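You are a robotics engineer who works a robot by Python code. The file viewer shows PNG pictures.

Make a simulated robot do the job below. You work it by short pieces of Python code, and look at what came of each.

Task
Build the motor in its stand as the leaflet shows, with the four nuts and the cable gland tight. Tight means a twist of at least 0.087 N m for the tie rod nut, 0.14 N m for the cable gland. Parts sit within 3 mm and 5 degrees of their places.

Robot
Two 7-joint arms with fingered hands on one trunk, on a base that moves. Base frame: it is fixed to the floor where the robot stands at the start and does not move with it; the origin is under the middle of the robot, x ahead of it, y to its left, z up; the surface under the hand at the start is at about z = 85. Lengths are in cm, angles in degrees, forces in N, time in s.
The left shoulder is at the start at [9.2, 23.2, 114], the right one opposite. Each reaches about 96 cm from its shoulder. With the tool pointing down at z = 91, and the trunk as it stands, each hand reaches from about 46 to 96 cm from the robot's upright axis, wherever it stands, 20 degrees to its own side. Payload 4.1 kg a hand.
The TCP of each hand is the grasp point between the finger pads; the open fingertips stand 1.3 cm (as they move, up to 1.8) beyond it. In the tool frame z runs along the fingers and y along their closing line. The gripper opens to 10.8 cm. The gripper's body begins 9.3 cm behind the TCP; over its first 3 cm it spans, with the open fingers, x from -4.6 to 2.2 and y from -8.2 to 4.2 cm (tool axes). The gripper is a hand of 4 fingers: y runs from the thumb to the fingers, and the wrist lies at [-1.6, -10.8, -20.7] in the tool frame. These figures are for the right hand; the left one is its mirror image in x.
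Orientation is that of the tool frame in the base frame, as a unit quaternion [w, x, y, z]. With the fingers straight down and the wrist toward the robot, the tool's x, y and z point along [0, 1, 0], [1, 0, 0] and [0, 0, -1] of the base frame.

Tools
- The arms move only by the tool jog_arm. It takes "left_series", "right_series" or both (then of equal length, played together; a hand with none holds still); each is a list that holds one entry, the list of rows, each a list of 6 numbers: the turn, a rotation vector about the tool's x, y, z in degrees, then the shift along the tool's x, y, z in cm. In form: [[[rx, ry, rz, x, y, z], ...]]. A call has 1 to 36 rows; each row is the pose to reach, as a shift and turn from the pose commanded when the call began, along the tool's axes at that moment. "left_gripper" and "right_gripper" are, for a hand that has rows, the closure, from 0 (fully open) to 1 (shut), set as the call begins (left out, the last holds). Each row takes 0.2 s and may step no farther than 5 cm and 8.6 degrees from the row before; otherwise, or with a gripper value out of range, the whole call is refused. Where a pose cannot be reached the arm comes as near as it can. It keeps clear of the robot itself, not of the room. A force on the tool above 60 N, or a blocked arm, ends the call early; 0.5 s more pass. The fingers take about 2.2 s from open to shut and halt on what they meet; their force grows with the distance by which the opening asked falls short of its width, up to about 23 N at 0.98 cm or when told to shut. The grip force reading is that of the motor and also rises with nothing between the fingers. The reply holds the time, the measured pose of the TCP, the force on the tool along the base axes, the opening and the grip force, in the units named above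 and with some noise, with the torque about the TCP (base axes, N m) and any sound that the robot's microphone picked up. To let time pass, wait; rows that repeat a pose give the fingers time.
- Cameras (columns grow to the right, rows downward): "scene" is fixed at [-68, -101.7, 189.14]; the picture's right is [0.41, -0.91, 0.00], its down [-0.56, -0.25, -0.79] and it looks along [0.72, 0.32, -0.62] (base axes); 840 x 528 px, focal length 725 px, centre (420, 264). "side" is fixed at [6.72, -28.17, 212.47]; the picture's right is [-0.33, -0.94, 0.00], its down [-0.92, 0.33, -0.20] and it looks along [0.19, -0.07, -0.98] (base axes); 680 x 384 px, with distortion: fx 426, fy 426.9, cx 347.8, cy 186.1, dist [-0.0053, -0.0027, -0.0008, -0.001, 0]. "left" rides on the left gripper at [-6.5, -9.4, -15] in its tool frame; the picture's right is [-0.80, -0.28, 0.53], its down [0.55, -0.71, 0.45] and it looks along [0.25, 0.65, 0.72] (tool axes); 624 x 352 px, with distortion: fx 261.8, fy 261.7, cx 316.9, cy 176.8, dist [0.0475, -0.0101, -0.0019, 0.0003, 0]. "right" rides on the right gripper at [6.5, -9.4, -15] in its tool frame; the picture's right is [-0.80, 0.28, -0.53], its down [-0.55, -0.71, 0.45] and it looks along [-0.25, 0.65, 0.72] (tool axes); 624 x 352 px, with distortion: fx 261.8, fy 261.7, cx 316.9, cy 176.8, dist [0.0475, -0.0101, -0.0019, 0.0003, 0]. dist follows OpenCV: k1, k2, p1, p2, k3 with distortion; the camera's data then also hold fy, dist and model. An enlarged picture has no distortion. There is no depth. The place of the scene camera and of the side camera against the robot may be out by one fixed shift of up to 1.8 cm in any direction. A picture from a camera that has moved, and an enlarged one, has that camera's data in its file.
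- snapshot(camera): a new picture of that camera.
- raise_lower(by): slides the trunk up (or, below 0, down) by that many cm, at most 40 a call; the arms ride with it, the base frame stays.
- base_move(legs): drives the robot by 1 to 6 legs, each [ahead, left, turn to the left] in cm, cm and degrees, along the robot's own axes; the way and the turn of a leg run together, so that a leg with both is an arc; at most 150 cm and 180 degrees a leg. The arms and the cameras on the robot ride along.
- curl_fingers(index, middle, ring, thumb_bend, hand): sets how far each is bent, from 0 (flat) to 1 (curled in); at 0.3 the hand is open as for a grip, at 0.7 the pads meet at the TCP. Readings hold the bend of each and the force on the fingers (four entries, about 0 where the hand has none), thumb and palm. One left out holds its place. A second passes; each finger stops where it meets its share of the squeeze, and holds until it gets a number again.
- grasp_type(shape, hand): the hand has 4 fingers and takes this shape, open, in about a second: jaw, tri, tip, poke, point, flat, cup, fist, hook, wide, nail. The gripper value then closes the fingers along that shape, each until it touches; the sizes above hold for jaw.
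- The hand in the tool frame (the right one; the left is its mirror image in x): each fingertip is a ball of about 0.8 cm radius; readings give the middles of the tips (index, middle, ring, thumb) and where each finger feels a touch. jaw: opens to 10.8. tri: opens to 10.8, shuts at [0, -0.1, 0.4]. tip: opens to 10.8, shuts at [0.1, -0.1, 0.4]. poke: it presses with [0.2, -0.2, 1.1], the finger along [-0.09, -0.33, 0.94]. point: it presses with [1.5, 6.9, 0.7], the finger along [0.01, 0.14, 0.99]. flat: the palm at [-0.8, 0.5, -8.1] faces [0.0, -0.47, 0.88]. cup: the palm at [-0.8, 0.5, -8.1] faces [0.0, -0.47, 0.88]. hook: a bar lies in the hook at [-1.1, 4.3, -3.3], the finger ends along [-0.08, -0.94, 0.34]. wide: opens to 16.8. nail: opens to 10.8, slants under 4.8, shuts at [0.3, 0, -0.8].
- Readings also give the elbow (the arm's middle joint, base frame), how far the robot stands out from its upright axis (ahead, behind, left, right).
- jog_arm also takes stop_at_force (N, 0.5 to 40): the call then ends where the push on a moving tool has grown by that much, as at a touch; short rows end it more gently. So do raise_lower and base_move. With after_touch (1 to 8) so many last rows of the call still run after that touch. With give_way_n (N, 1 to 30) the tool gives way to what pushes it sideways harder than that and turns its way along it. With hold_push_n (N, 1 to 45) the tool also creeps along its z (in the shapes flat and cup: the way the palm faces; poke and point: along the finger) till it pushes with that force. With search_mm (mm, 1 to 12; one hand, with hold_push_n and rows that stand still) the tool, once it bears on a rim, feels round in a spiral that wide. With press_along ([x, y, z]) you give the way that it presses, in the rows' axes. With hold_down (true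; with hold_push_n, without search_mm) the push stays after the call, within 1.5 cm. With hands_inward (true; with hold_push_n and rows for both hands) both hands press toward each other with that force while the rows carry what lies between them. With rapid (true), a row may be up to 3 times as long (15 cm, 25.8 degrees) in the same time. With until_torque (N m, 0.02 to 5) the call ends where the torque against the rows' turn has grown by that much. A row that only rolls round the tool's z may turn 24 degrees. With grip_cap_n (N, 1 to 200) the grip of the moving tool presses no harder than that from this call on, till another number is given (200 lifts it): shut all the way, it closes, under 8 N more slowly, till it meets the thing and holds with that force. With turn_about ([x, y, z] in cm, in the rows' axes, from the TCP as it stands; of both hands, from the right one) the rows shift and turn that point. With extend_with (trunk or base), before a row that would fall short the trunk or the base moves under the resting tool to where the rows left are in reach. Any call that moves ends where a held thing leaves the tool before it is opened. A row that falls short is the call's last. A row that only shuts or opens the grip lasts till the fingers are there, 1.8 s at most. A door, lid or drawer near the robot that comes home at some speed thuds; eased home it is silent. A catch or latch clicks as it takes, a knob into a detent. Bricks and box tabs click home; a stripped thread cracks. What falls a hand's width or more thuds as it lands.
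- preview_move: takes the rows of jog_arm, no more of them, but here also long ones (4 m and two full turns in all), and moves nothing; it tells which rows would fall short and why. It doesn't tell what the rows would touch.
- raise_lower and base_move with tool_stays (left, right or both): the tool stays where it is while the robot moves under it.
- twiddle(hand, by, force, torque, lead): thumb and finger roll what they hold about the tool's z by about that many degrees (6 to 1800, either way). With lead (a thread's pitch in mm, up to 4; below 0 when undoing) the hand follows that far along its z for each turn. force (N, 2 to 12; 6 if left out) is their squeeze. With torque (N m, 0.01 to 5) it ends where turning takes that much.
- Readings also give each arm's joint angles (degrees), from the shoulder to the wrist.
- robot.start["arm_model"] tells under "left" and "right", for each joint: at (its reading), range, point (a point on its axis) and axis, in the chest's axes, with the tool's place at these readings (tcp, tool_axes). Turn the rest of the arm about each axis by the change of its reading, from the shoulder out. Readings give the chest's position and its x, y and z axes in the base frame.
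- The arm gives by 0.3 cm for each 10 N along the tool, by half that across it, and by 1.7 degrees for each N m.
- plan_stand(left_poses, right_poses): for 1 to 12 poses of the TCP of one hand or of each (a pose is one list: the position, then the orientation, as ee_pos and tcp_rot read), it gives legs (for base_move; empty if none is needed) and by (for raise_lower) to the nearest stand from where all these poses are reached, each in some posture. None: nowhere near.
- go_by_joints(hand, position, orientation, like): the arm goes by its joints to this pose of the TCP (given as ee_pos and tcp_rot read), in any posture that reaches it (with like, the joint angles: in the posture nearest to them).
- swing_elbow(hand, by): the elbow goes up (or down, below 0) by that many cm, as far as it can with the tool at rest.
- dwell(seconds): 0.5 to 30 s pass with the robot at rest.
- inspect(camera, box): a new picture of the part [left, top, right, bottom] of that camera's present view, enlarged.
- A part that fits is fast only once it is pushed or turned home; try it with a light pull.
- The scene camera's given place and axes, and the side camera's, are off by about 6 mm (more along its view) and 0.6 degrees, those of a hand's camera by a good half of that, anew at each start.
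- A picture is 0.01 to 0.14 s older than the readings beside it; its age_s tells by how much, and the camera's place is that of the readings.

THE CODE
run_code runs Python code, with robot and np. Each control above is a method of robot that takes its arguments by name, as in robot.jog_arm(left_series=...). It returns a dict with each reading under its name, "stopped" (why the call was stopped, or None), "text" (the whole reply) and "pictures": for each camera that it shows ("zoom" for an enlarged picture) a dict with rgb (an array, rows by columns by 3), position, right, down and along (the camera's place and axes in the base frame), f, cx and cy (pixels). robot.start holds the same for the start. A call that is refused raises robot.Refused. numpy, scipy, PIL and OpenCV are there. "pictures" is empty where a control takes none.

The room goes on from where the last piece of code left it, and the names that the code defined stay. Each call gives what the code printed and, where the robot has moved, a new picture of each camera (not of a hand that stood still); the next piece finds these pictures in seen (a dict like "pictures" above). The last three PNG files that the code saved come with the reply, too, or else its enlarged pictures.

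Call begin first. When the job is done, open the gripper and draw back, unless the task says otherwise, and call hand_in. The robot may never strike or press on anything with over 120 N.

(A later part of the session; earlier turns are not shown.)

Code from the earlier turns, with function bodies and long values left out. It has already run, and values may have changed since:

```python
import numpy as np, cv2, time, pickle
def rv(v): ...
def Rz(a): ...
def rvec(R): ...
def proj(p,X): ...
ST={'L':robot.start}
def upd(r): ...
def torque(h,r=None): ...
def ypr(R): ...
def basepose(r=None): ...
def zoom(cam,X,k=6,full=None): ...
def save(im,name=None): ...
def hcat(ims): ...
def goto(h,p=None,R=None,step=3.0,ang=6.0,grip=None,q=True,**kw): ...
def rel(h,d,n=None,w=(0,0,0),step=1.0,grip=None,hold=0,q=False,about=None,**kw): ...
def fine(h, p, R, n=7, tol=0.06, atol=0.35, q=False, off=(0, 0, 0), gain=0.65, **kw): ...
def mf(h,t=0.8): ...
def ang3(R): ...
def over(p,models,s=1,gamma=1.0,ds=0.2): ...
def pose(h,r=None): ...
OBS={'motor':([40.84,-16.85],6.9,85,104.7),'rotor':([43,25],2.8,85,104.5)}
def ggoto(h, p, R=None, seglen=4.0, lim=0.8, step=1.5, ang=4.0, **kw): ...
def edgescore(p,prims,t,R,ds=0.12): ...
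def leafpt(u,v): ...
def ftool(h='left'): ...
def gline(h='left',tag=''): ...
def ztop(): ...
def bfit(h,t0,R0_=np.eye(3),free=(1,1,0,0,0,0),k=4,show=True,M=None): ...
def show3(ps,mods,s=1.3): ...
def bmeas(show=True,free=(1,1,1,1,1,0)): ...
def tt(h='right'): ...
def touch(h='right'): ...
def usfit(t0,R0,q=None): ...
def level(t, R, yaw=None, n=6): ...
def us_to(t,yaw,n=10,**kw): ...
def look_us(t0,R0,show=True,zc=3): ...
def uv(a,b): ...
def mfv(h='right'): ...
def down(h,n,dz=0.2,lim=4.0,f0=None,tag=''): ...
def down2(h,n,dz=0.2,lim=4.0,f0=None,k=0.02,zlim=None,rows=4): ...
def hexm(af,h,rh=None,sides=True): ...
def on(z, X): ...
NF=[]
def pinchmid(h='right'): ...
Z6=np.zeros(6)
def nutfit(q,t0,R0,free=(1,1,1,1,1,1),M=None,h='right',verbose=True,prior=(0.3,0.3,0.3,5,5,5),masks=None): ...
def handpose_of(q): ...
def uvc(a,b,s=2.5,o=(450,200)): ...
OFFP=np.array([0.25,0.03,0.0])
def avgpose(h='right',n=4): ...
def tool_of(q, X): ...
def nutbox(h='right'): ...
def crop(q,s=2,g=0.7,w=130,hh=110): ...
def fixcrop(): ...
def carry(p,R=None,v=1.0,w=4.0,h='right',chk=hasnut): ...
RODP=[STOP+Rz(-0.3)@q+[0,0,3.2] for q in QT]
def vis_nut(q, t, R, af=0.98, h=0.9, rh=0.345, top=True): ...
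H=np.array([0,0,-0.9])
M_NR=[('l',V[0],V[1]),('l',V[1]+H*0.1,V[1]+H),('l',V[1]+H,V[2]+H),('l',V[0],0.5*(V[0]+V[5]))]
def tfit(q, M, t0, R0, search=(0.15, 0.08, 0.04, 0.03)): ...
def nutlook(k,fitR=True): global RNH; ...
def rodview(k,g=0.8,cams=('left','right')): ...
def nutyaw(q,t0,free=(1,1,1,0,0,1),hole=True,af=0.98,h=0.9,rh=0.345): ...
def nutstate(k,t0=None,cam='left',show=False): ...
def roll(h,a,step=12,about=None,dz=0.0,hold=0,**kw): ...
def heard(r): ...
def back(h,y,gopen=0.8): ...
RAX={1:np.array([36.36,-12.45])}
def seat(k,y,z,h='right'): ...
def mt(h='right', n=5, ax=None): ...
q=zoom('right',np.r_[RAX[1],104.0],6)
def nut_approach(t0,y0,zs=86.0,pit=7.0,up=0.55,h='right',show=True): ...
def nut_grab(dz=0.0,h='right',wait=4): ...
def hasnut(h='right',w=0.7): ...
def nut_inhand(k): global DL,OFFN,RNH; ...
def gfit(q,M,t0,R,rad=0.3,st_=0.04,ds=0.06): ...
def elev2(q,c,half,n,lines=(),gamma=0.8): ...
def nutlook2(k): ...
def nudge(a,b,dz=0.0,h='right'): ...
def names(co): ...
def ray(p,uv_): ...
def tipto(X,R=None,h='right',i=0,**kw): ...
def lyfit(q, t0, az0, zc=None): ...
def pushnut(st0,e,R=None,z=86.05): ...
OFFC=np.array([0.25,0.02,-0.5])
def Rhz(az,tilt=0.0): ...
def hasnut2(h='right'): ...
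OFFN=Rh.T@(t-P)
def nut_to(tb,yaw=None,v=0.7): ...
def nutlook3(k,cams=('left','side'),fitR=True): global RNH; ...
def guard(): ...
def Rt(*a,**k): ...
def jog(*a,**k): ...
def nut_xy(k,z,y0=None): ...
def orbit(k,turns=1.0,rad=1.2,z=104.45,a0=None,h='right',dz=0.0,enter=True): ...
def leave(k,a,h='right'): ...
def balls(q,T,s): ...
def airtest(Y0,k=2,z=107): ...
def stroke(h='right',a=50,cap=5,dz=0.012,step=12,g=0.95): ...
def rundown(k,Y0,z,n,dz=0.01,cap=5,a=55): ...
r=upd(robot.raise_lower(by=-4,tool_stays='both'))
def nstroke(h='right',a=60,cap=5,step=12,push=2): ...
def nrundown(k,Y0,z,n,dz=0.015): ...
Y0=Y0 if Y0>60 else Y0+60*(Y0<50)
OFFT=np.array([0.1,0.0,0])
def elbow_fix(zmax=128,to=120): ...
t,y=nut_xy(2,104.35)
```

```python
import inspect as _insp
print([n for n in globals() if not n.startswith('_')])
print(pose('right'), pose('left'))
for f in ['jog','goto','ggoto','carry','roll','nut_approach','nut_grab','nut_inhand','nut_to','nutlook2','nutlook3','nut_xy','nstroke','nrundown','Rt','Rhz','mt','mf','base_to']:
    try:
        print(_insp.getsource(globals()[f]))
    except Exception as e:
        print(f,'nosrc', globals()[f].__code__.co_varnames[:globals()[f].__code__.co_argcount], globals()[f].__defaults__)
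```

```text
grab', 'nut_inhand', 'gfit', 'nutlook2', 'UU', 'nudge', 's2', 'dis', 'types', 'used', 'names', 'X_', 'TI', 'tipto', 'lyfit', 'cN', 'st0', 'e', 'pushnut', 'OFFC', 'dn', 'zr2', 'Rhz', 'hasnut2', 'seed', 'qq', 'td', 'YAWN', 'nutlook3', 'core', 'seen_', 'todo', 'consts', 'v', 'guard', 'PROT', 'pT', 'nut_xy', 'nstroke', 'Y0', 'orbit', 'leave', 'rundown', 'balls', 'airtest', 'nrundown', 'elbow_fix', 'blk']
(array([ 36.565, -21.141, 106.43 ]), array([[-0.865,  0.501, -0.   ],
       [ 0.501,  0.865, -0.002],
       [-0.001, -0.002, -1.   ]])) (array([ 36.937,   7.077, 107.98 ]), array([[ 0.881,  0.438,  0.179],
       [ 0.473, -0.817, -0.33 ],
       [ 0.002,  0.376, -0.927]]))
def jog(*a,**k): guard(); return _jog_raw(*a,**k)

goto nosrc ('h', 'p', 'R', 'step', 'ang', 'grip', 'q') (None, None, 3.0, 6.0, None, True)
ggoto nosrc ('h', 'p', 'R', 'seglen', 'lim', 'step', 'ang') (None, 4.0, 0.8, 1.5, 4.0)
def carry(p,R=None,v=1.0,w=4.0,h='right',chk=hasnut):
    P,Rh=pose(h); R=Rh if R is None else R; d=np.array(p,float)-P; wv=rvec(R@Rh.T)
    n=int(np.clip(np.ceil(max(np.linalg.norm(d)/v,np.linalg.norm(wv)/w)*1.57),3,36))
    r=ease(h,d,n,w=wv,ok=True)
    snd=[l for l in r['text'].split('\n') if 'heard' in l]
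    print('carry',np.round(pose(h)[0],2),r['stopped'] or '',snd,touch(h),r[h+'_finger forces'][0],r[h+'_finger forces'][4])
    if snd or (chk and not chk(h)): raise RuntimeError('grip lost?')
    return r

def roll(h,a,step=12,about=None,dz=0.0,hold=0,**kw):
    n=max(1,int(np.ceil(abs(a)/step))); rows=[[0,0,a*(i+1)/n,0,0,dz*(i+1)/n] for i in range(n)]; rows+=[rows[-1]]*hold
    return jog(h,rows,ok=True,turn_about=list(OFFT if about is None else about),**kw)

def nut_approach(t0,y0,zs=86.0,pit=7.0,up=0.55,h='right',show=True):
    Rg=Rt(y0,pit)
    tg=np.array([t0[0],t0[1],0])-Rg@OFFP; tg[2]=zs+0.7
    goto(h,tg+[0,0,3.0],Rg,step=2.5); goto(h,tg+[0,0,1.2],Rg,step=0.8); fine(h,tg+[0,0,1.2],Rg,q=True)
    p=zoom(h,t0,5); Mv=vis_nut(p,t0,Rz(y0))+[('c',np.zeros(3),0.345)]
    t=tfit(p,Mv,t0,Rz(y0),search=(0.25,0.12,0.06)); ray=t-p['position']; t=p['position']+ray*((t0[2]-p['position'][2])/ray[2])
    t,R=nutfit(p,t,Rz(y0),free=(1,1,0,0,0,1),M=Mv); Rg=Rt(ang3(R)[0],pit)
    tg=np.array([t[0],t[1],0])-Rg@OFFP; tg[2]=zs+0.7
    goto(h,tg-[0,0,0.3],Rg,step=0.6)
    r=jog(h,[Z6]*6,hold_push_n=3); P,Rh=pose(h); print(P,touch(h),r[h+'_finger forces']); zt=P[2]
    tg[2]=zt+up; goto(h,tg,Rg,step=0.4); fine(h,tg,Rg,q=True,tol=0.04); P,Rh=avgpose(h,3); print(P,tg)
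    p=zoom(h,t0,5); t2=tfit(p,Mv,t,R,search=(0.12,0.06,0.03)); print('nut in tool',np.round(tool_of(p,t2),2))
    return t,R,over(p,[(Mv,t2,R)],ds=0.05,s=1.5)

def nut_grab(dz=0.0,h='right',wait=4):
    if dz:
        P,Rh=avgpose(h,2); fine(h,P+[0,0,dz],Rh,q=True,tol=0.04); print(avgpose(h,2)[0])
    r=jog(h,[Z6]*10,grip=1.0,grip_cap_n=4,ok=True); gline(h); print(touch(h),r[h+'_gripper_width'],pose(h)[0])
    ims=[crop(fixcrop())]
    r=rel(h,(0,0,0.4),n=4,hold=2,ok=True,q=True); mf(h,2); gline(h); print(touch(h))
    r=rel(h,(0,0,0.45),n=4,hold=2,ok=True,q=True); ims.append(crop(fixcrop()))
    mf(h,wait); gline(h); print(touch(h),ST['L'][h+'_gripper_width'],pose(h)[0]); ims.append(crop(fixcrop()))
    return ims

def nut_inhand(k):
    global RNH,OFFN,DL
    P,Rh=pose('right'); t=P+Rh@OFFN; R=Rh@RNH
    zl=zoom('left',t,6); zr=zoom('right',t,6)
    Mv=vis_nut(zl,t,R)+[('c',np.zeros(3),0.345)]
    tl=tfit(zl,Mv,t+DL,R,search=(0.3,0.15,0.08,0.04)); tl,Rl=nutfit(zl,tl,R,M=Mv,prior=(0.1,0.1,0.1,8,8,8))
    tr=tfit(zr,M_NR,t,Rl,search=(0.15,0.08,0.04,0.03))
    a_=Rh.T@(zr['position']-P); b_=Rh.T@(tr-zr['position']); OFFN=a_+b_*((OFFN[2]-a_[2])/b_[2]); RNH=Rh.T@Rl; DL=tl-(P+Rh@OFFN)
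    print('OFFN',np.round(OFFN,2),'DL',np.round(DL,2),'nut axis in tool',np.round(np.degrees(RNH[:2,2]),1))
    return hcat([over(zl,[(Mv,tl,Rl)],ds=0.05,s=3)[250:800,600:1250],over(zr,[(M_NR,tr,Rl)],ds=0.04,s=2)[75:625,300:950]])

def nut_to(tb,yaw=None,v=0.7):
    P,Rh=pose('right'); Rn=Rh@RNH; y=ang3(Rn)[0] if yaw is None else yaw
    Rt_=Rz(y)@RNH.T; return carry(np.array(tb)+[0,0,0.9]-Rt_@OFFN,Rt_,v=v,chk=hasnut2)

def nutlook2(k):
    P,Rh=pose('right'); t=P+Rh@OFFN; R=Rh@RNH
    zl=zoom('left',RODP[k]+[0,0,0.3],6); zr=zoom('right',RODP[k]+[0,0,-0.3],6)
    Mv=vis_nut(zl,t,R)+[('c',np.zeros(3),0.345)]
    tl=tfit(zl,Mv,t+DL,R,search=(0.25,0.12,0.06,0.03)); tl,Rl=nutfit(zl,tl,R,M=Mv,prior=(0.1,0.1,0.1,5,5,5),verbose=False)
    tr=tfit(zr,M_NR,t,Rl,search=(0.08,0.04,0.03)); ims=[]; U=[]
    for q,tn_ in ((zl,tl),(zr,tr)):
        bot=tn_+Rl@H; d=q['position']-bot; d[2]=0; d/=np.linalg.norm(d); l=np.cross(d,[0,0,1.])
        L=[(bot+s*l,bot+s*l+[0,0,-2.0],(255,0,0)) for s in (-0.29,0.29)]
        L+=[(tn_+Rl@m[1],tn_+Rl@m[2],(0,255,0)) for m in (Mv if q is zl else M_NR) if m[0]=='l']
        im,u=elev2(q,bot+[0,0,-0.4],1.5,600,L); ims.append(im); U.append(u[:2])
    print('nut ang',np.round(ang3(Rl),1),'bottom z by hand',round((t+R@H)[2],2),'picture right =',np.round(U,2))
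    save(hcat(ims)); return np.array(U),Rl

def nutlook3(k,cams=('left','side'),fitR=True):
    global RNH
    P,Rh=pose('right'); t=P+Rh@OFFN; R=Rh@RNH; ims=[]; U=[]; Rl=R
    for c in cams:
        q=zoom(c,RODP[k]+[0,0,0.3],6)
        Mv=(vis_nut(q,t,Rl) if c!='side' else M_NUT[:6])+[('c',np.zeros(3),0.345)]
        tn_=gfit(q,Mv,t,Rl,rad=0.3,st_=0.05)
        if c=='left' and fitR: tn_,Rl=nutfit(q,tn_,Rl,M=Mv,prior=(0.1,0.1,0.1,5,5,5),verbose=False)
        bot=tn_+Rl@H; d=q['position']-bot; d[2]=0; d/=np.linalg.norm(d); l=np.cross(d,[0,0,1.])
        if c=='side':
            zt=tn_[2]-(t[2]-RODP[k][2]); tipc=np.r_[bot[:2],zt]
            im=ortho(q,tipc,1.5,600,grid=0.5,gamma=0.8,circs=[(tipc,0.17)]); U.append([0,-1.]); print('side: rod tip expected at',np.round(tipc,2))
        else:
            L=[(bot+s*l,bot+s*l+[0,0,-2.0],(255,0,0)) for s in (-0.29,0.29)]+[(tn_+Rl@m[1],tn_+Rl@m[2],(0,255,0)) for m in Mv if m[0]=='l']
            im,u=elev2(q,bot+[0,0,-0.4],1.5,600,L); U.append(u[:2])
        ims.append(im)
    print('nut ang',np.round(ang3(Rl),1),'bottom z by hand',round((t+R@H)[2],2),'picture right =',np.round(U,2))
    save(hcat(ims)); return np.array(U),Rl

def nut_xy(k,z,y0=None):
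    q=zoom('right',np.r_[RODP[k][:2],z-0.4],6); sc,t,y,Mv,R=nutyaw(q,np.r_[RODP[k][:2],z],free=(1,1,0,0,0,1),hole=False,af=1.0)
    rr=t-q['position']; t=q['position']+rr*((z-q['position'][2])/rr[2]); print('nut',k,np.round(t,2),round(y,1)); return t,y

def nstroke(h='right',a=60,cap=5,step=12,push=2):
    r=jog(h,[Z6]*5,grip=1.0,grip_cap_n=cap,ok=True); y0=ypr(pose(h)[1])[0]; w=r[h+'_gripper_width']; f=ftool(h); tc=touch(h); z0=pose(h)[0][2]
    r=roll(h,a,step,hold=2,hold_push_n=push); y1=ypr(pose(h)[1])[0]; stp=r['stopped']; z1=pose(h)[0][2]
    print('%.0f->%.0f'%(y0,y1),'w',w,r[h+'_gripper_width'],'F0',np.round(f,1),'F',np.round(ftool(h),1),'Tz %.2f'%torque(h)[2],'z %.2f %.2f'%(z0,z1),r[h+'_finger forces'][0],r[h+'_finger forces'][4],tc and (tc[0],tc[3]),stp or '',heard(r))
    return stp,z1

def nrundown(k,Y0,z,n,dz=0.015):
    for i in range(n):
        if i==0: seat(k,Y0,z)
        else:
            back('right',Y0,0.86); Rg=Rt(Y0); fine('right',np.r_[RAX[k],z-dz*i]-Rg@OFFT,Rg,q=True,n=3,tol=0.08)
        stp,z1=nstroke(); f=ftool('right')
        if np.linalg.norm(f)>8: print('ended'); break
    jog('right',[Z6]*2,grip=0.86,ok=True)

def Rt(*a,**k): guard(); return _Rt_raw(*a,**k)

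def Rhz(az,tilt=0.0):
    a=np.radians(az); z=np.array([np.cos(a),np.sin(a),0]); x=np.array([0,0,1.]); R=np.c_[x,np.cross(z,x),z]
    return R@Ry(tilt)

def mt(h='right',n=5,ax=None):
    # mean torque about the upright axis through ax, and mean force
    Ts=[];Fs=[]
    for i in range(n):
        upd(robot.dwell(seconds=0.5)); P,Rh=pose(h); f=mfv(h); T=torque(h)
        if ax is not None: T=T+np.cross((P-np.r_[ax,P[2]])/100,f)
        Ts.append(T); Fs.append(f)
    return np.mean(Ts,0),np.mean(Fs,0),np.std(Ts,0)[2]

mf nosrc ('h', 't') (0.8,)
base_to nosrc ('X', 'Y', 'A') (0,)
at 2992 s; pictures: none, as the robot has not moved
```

```python
print(basepose(), OBS if 'OBS' in globals() else None)
print(OFFP,OFFN,OFFC,OFFT,H,RAX)
a=robot.snapshot(camera='scene'); b=robot.snapshot(camera='side')
from PIL import Image
Image.fromarray(a['pictures']['scene']['rgb']).save('/tmp/a.png'); Image.fromarray(b['pictures']['side']['rgb']).save('/tmp/b.png')
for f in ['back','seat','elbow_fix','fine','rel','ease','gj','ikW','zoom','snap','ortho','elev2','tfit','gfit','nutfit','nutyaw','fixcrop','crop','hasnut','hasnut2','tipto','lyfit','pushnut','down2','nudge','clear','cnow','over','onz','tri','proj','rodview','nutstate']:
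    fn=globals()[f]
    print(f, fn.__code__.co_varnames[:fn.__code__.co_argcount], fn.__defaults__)
```

```text
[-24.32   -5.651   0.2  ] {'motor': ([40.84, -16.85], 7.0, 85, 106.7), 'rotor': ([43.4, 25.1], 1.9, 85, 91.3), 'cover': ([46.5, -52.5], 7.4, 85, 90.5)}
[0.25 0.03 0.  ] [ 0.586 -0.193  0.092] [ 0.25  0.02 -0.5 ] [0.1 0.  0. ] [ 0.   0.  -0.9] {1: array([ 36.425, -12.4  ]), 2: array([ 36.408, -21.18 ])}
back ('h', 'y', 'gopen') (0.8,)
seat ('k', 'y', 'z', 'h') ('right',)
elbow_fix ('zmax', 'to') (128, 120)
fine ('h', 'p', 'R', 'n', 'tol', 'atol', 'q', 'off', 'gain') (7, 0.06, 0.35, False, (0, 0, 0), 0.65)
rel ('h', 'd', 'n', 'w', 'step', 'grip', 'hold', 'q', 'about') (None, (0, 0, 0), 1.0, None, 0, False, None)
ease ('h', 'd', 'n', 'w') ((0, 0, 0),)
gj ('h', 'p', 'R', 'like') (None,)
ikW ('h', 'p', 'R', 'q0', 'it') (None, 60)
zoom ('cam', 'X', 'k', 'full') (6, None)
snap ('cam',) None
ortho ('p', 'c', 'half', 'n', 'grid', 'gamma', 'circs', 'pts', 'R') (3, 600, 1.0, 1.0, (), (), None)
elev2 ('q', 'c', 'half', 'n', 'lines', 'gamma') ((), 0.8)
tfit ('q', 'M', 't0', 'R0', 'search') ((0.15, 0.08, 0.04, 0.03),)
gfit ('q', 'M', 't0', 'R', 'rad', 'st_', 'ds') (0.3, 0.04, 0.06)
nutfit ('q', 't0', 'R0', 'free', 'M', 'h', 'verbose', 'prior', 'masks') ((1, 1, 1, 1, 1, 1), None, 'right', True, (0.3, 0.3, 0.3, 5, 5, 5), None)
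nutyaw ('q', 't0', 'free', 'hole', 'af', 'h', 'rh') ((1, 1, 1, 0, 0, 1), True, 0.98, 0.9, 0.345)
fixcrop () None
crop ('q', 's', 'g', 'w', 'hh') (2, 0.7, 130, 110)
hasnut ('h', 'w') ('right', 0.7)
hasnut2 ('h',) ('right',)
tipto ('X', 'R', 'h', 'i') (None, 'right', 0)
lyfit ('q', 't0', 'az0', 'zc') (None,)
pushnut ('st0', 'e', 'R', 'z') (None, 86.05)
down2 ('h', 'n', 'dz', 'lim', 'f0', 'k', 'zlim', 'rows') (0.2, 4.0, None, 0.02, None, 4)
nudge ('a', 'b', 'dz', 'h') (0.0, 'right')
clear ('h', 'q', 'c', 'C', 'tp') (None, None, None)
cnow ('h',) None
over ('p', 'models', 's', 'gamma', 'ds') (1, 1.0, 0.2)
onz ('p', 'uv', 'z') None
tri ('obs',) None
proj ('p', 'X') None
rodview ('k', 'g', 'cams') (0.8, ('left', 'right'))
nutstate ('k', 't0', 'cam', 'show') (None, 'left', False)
at 2992 s; pictures: a.png, b.png
```

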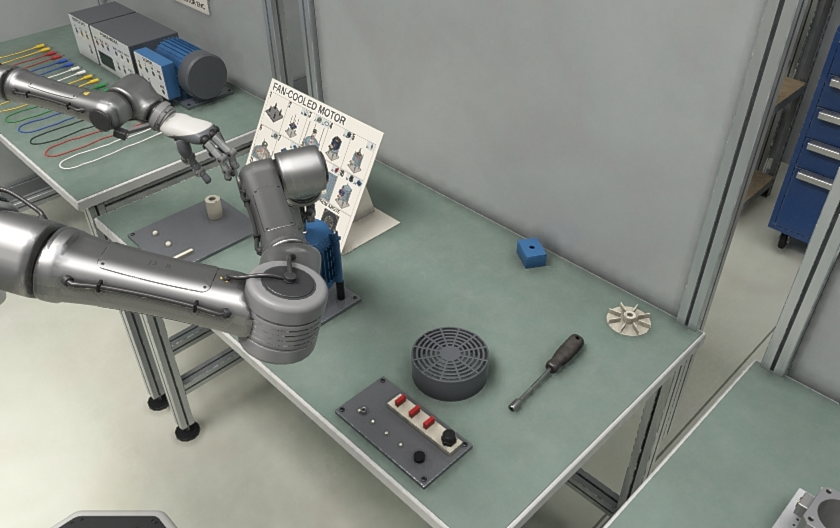

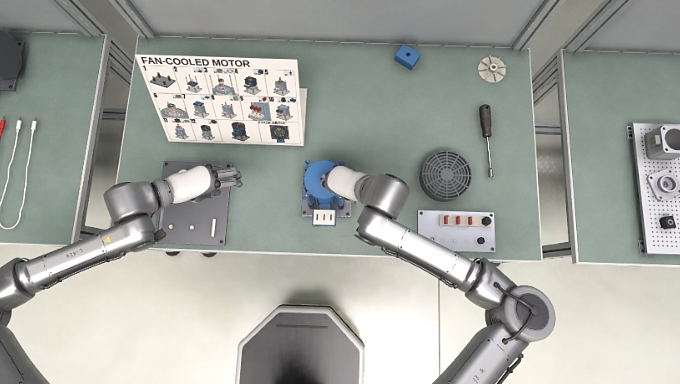

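```python
h='right'
P,Rh=pose(h)
goto(h,P+[0,0,6],Rh,step=1.5)
ggoto(h,np.array([27.55,-48.63,108.0]),Rt(57.5,7))
jog(h,[Z6]*3,grip=0.8,ok=True)
ggoto(h,np.array([27.55,-48.63,93.0]),Rt(57.5,7))
print(pose(h)[0],ST['L']['right_gripper_width'],ST['L'].get('right_joints'))
q=zoom('right',NF[1],5)
save(q['rgb'])
```

```text
R p [ 27.48 -48.39 108.01] ypr [57.8  6.8  0.1] F [ 0.2  0.2 -0.1] T [-0.01 -0.   -0.01] w 1.47 g 0.0 stop: None
right {'leafA': 61.8, 'leafH': 49.0, 'wall': 58.6, 'table': 30.0, 'motor': 35.7, 'rotor': 83.4, 'cover': 32.1} elb [ -9.9 -67.4 139.4]
R p [ 27.62 -48.46  92.97] ypr [57.4  6.9  0.1] F [ 0.5  1.3 -0.2] T [ 0.02 -0.   -0.01] w 2.06 g 0.1 stop: None
right {'leafA': 57.0, 'leafH': 44.1, 'wall': 58.5, 'table': 15.1, 'motor': 32.3, 'rotor': 80.0, 'cover': 19.5} elb [ -7.7 -65.7 129.4]
[ 27.621 -48.46   92.97 ] 2.06 None
Traceback (most recent call last):
  File "code344", line 8, in <module>
    q=zoom('right',NF[1],5)
ValueError: setting an array element with a sequence. The requested array has an inhomogeneous shape after 1 dimensions. The detected shape was (2,) + inhomogeneous part.
at 3008 s; pictures: scene, right, side
```

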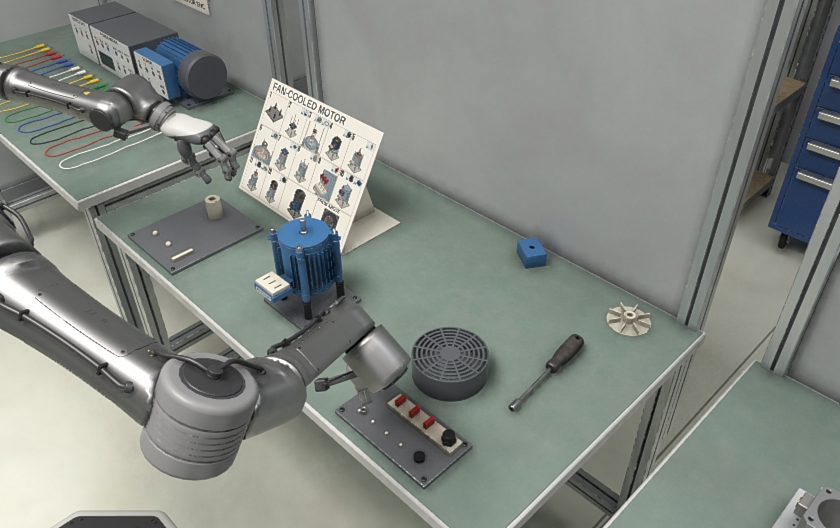

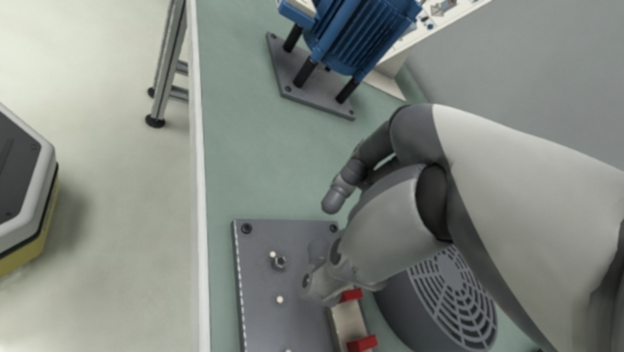

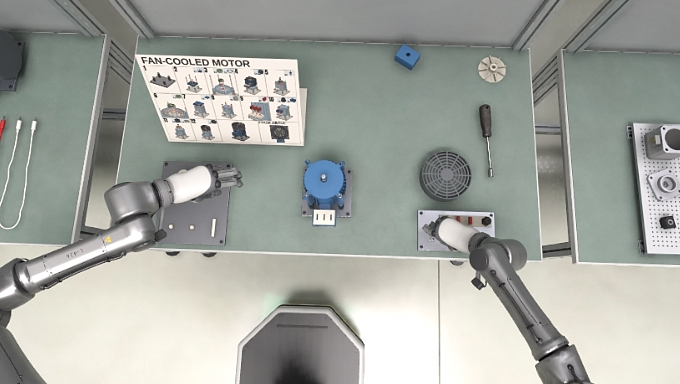

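```python
print(NF[1]); print([k for k in ST['L'] if 'right' in k])
t0=np.array(NF[1][0],float)
q=zoom('right',t0,6)
sc,t,y,Mv,R=nutyaw(q,t0,free=(1,1,0,0,0,1)); print(sc,t,y)
save(over(q,[(Mv,t,R)],ds=0.05,s=1.5))
```

```text
(array([ 27.548, -48.63 ,  86.937]), np.float64(57.53902700241322))
['right_ee_pos', 'right_tcp_rot', 'right_wrist_force', 'right_torque', 'right_gripper_width', 'right_grip_force', 'right_shape', 'right_bend', 'right_finger forces', 'right_fingertips', 'right_joint angles', 'right_elbow', 'right_mean force', "right joints allow a turn about the tool's z of", 'right hand out of reach, approached as far as the arm can', 'right_touch', 'stopped in row 1 (right hand)', 'stopped in row 12 (right hand)', 'stopped in row 3 (right hand)', 'stopped in row 10 (right hand)', 'stopped in row 5 (right hand)', 'stopped in row 11 (right hand)', 'stopped in row 9 (right hand)', 'stopped in row 14 (right hand)', 'stopped in row 8 (right hand)', 'stopped in row 13 (right hand)', 'stopped in row 7 (right hand)', 'stopped in row 4 (right hand)']
4.4206614 [ 27.554 -48.633  86.966] 56.00550394131714
at 3008 s; pictures: v0278_x.png
```

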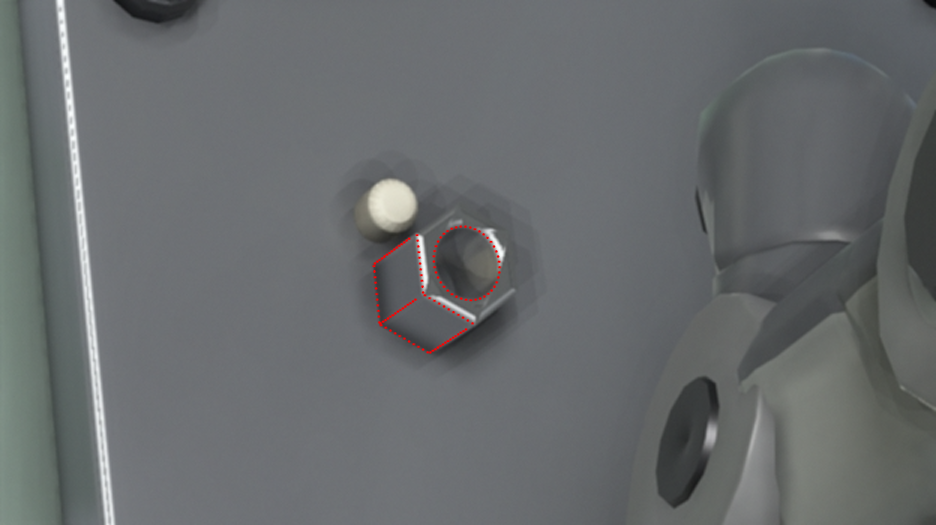

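```python
tN,RN,im=nut_approach(np.array([27.55,-48.63,86.94]),56.5)
print(tN,ang3(RN)); save(im)
```

```text
fit t [ 27.57 -48.67  86.94] yaw/tilt [54.54  0.    0.  ] inliers 143/167
[ 27.615 -48.752  86.28 ] [None, None, None, [0.45, -1.77, -0.11]] [0.0, 0.1, 0.1, 0.1, 3.3, 0.1]
[ 27.767 -48.84   86.92 ] [ 27.755 -48.835  86.83 ]
nut in tool [ 0.27  0.06 -0.06]
[ 27.569 -48.666  86.94 ] [54.54  0.    0.  ]
at 3023 s; pictures: scene, right, side, v0279_x.png
```

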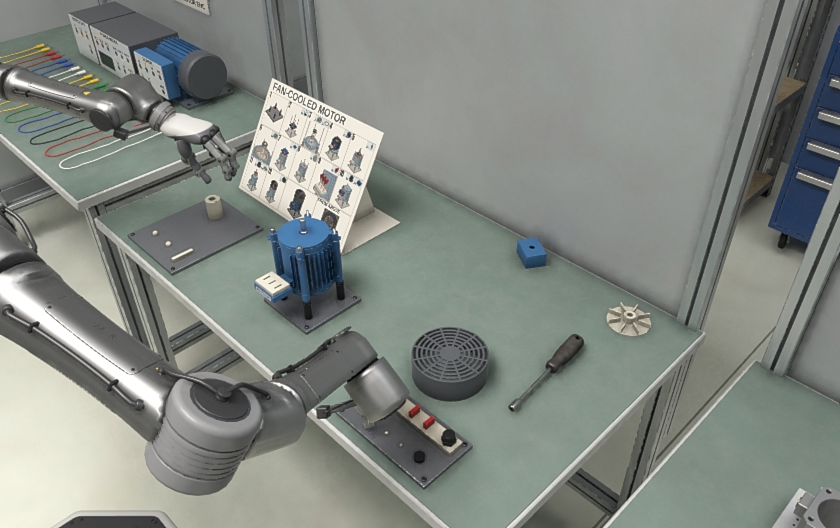

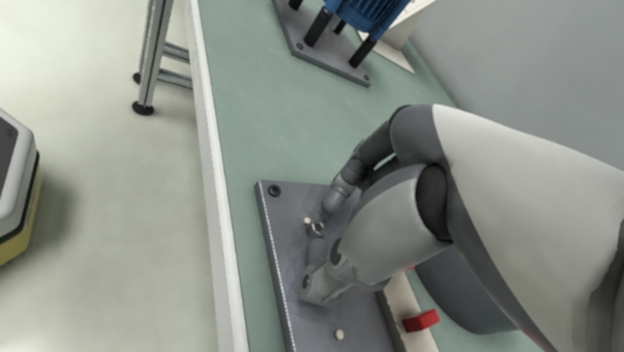

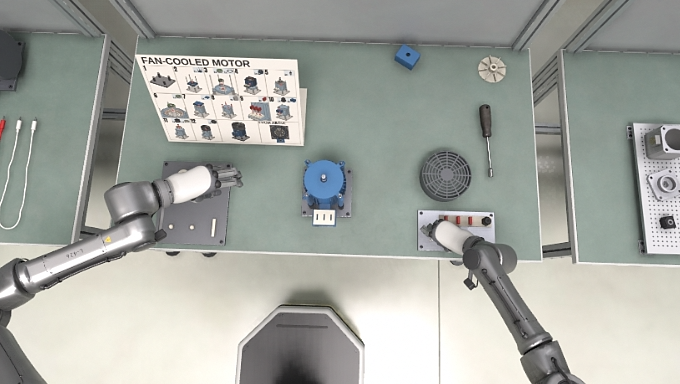

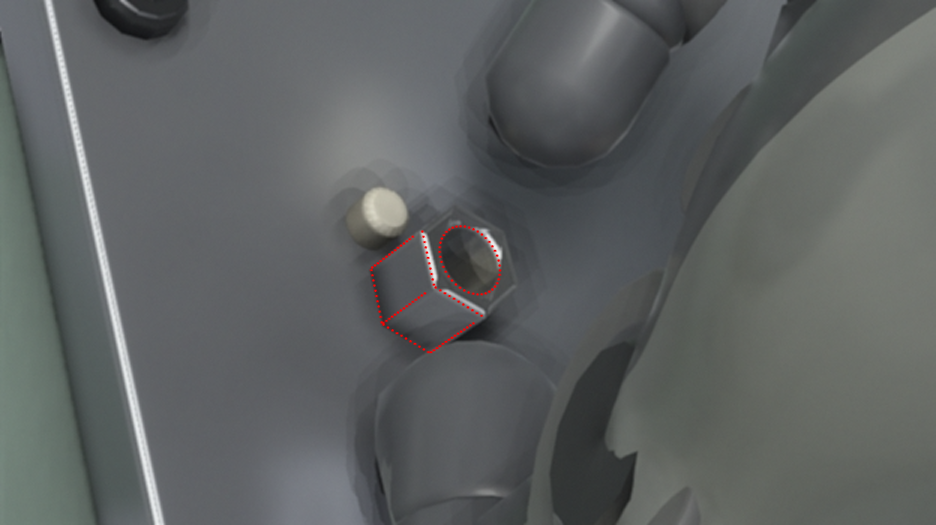

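```python
ims=nut_grab(dz=-0.29)
save(hcat(ims))
```

```text
[ 27.708 -48.855  86.6  ]
 Ftool [ 0.   0.1 -1.5] [3.6, 0.1, 0.0, 0.0, 3.1, 0.0] [[0.36, 0.97, -0.68], [-0.91, -0.37, -5.81], [0.25, -1.03, -0.85]] g 3.3 
[[0.17, 0.62, 0.02], None, None, [-0.01, -0.42, -0.13]] 0.06 [ 27.854 -48.842  86.81 ]
 Ftool [ 0.1 -0.1  0.2] [2.7, 0.1, 0.0, 0.0, 2.6, 0.0] [[0.36, 0.97, -0.68], [-0.91, -0.37, -5.81], [0.26, -0.98, -0.9]] g 2.7 
[[0.18, 0.5, 0.08], None, None, [0.08, -0.45, -0.13]]
 Ftool [ 0.  -0.  -0.1] [2.7, 0.0, 0.0, 0.1, 2.5, 0.0] [[0.36, 0.97, -0.68], [-0.91, -0.37, -5.81], [0.26, -0.98, -0.9]] g 2.9 
[[0.2, 0.51, -0.04], None, None, [0.13, -0.49, -0.1]] 0.23 [ 27.965 -48.853  87.5  ]
at 3040 s; pictures: scene, right, side, v0280_x.png
```

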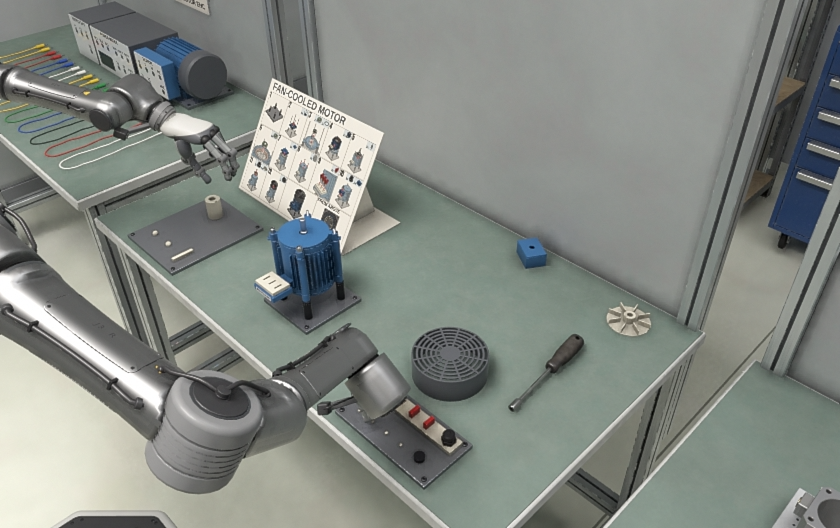

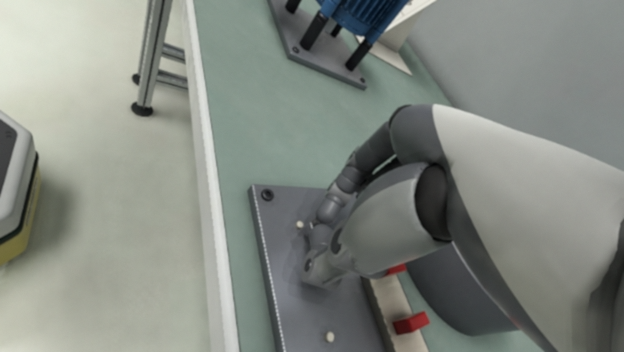

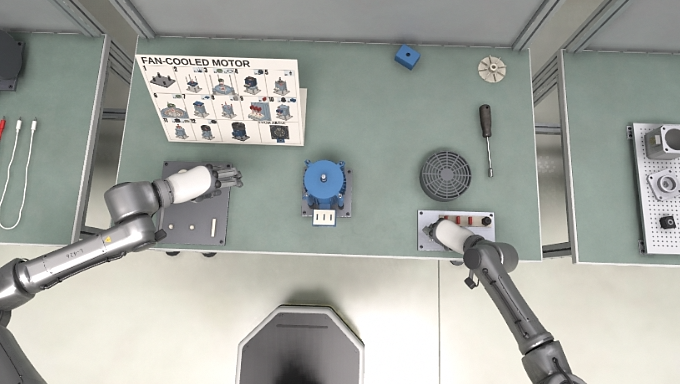

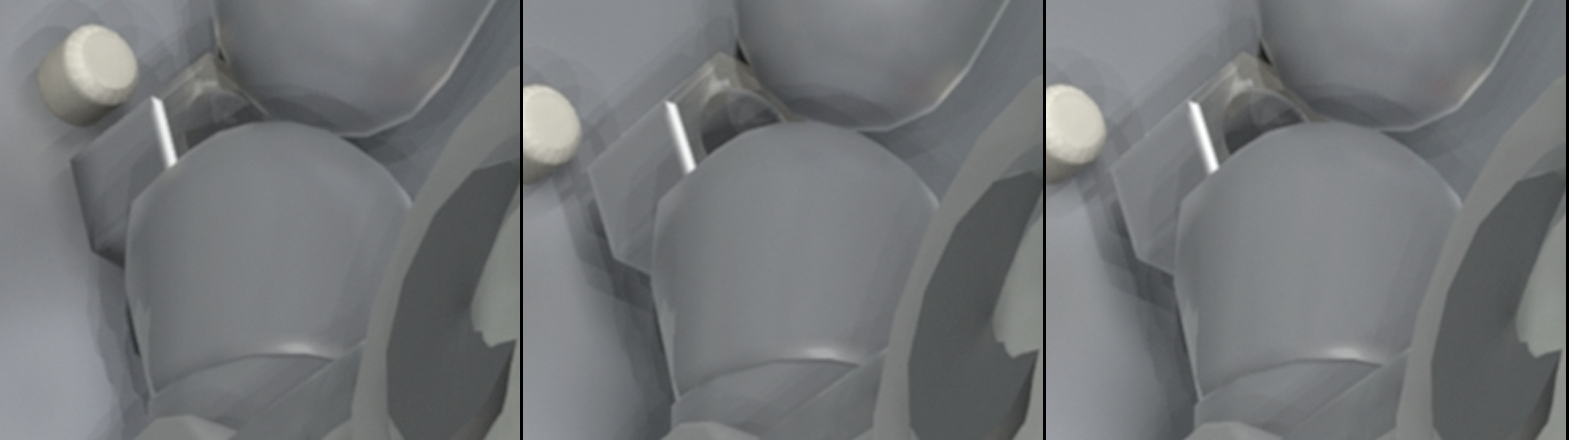

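```python
P,Rh=pose('right'); RNH=Rh.T@Rz(54.5); OFFN=np.array([0.25,0.03,-0.25]); DL=np.zeros(3)
mf('right',3); gline('right'); ims=[crop(fixcrop())]
carry(P+[0,0,3.0],v=0.6,chk=hasnut2)
carry(np.array([34,-36,91.5]),v=1.0,chk=hasnut2); ims.append(crop(fixcrop()))
carry(np.array([37,-36,109.5]),v=1.2,chk=hasnut2); ims.append(crop(fixcrop()))
save(hcat(ims))
```

```text
Ftool [0.  0.1 0. ] [2.9, 0.1, 0.0, 0.0, 2.6, 0.1] [[0.26, 0.97, -0.67], [-0.91, -0.37, -5.81], [0.21, -0.92, -0.95]] g 2.5 
carry [ 27.86 -48.87  90.59]  [] [[0.21, 0.64, 0.0], None, None, [0.1, -0.47, -0.05]] 2.8 2.6
carry [ 33.96 -35.85  91.37]  [] [[0.24, 0.62, 0.13], None, None, [0.06, -0.34, 0.0]] 2.7 2.4
carry [ 37.1  -36.04 109.53]  [] [[0.2, 0.47, 0.15], None, None, [0.07, -0.5, 0.09]] 2.4 2.5
at 3057 s; pictures: scene, right, side, v0281_x.png
```

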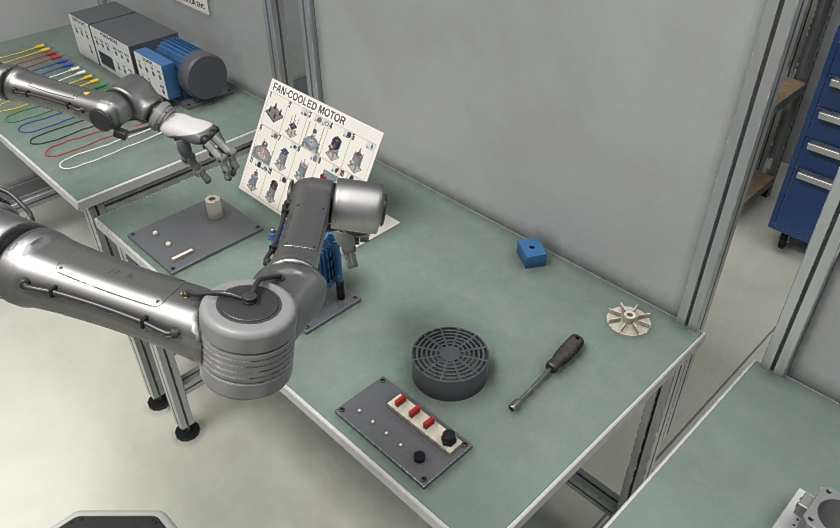

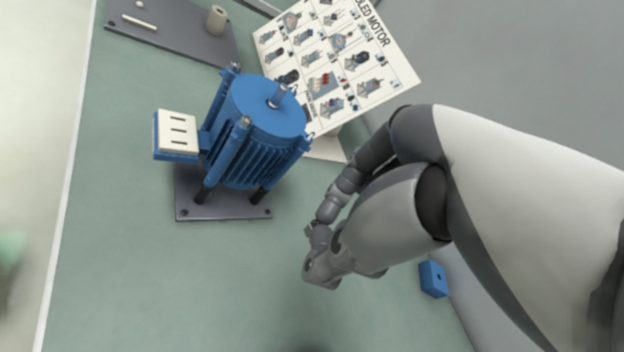

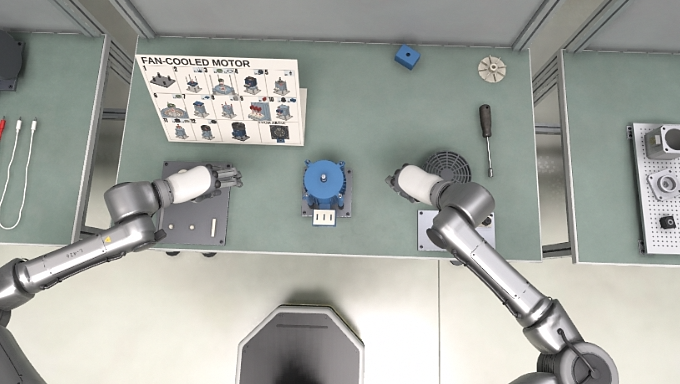

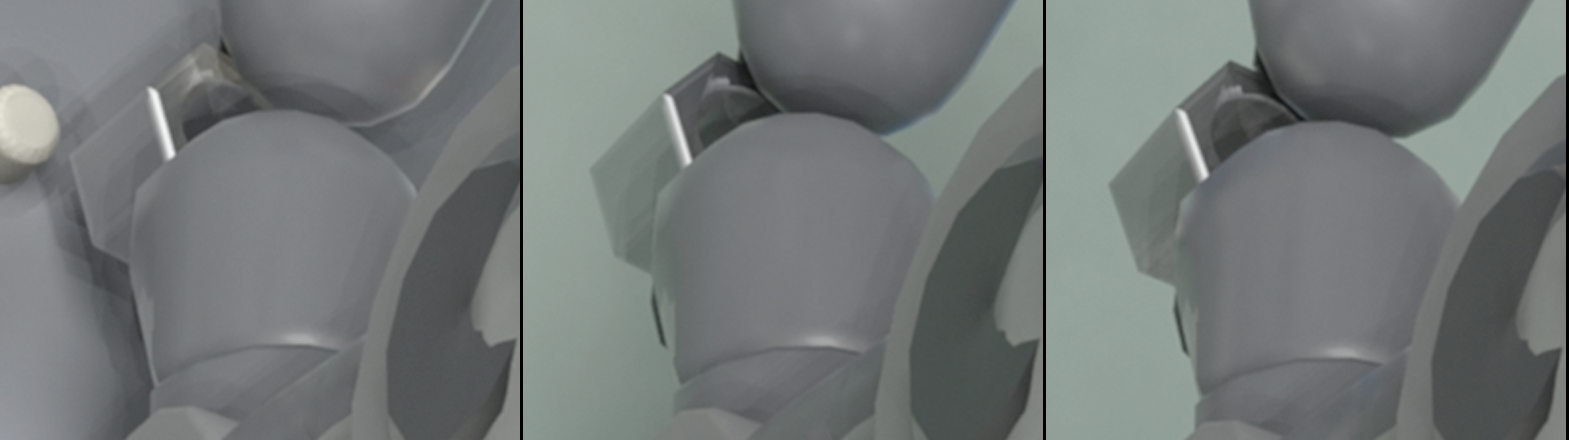

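```python
k=3
nut_to(RODP[k]+[0,0,3.0],v=1.2)
nut_to(RODP[k]+[0,0,0.6],v=0.6)
im=nut_inhand(k); save(im)
U,Rl=nutlook2(k)
```

```text
carry [ 45.38 -21.33 108.13]  [] [[0.21, 0.52, 0.13], None, None, [0.12, -0.5, 0.01]] 2.3 2.5
carry [ 45.42 -21.5  105.73]  [] [[0.2, 0.42, 0.17], None, None, [0.05, -0.6, 0.0]] 2.5 2.5
fit t [ 45.1  -21.43 105.79] yaw/tilt [61.15 -5.44  0.02] inliers 153/214
OFFN [ 0.14  0.01 -0.25] DL [-0.2   0.01 -0.19] nut axis in tool [4.2 4.2]
nut ang [60.9 -6.1 -0.4] bottom z by hand 105.08 picture right = [[-0.88 -0.47]
 [ 0.39 -0.92]]
at 3064 s; pictures: scene, right, side, v0282_x.png, v0283_x.png
```

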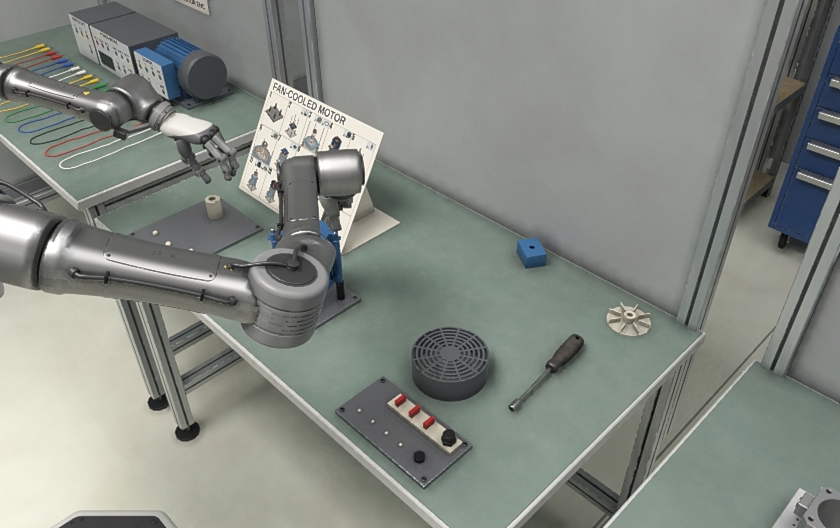

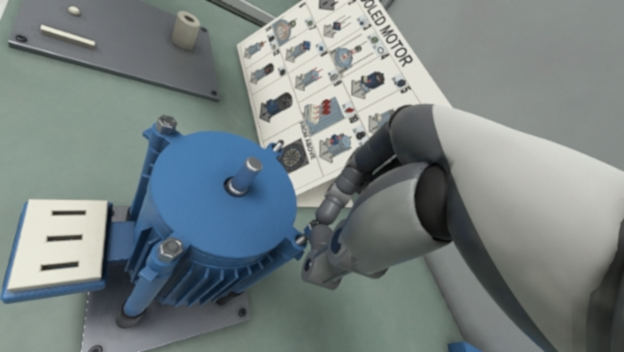

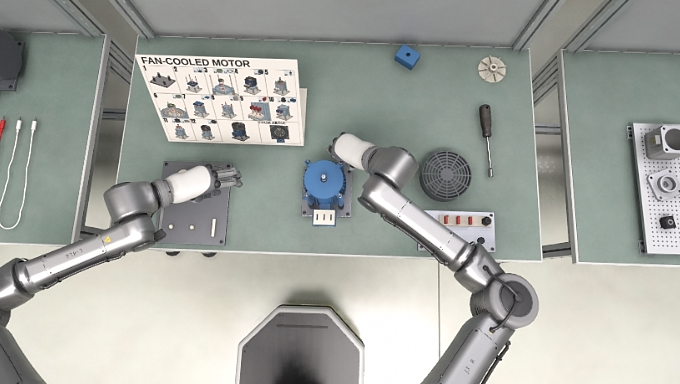

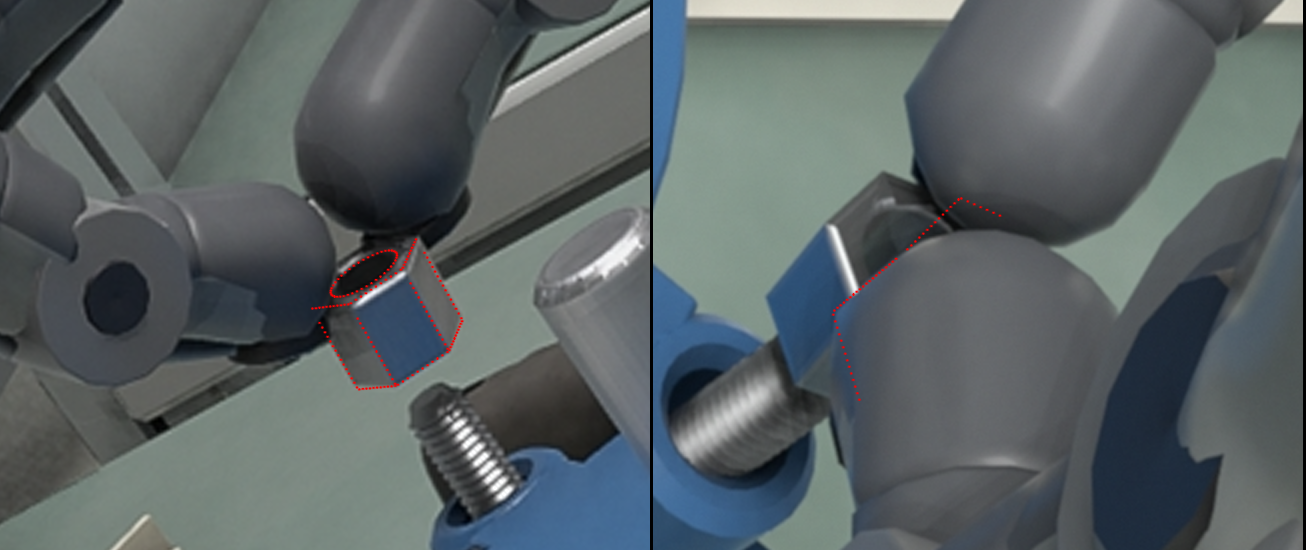

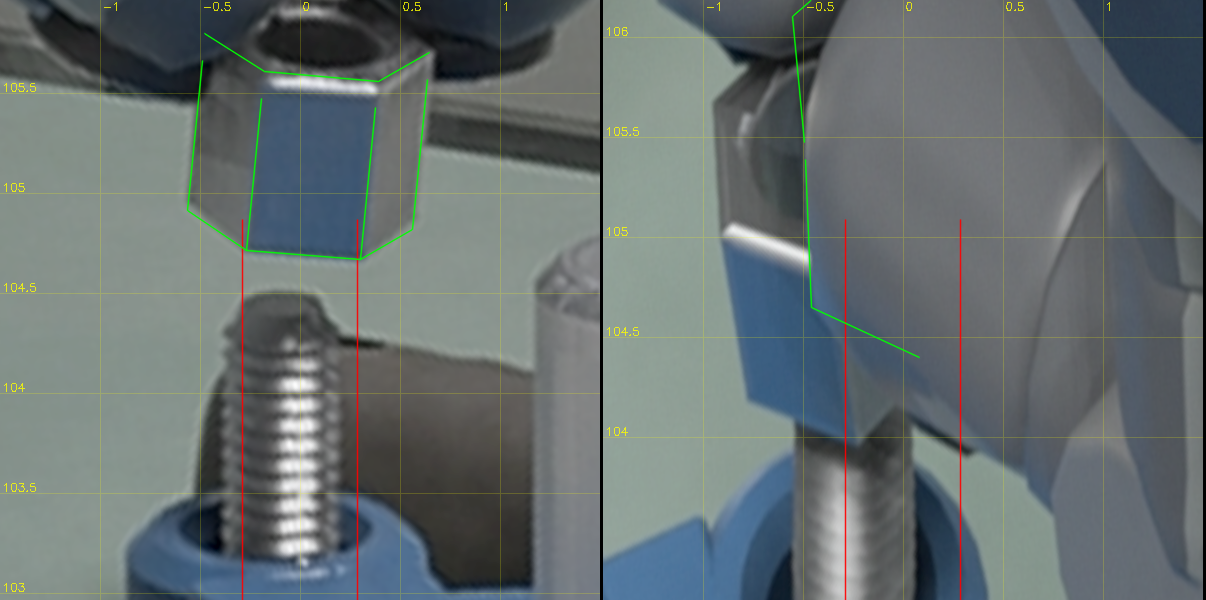

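```python
P,Rh=pose('right')
zl=zoom('left',RODP[k]+[0,0,0.3],6); zr=zoom('right',RODP[k]+[0,0,-0.3],6)
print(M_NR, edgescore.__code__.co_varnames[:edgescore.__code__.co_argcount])
t=P+Rh@np.array([0.5,0.1,-0.15]); R=Rh@RNH
tr=gfit(zr,M_NR,t,R,rad=0.2,st_=0.04)
tr,Rr=nutfit(zr,tr,R,M=M_NR,prior=(0.1,0.1,0.1,8,8,8))
print(tool_of(zr,tr))
im=over(zr,[(M_NR,tr,Rr)],ds=0.04,s=2); u=proj(zr,tr)*2
save(im[max(0,int(u[1])-280):int(u[1])+280,int(u[0])-320:int(u[0])+320])
```

```text
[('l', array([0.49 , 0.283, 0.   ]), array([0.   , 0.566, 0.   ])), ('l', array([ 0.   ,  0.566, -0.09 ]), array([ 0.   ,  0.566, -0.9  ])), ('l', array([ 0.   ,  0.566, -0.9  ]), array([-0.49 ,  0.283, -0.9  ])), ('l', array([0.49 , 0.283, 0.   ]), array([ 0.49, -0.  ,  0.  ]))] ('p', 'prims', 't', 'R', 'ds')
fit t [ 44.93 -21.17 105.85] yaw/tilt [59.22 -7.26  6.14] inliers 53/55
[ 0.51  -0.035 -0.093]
at 3064 s; pictures: v0284_x.png
```

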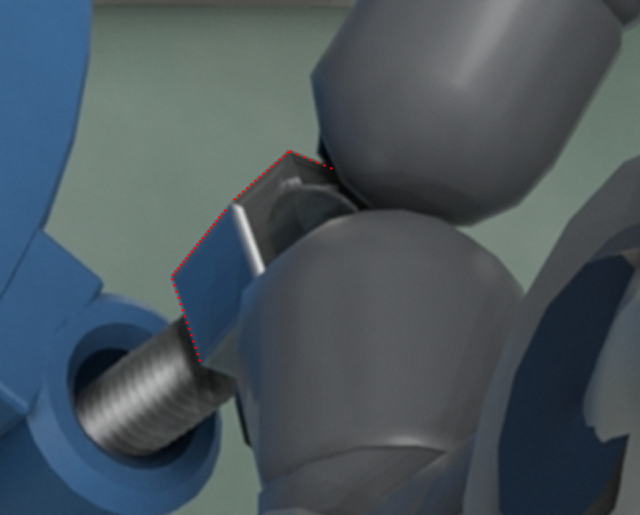

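```python
Rj=rv(0.75*rvec(Rr@Rl.T))@Rl
print(ang3(Rj))
OFFN=tool_of(zr,tr); RNH=Rh.T@Rj; DL=np.array([45.1,-21.43,105.79])-(P+Rh@OFFN); print(DL)
nut_to(RODP[k]+[0,0,0.45],yaw=58,v=0.5)
print(ypr(pose('right')[1]))
U,Rl=nutlook2(k)
```

```text
[59.67  -6.982  4.497]
[ 0.121 -0.187 -0.026]
carry [ 45.61 -21.51 105.93]  [] [[0.2, 0.51, 0.03], None, None, [0.16, -0.45, 0.0]] 2.9 3.0
[51.985  6.732  8.163]
nut ang [58.7  0.8 -4.3] bottom z by hand 105.19 picture right = [[-0.88 -0.48]
 [ 0.52 -0.85]]
at 3065 s; pictures: scene, right, side, v0285_x.png
```

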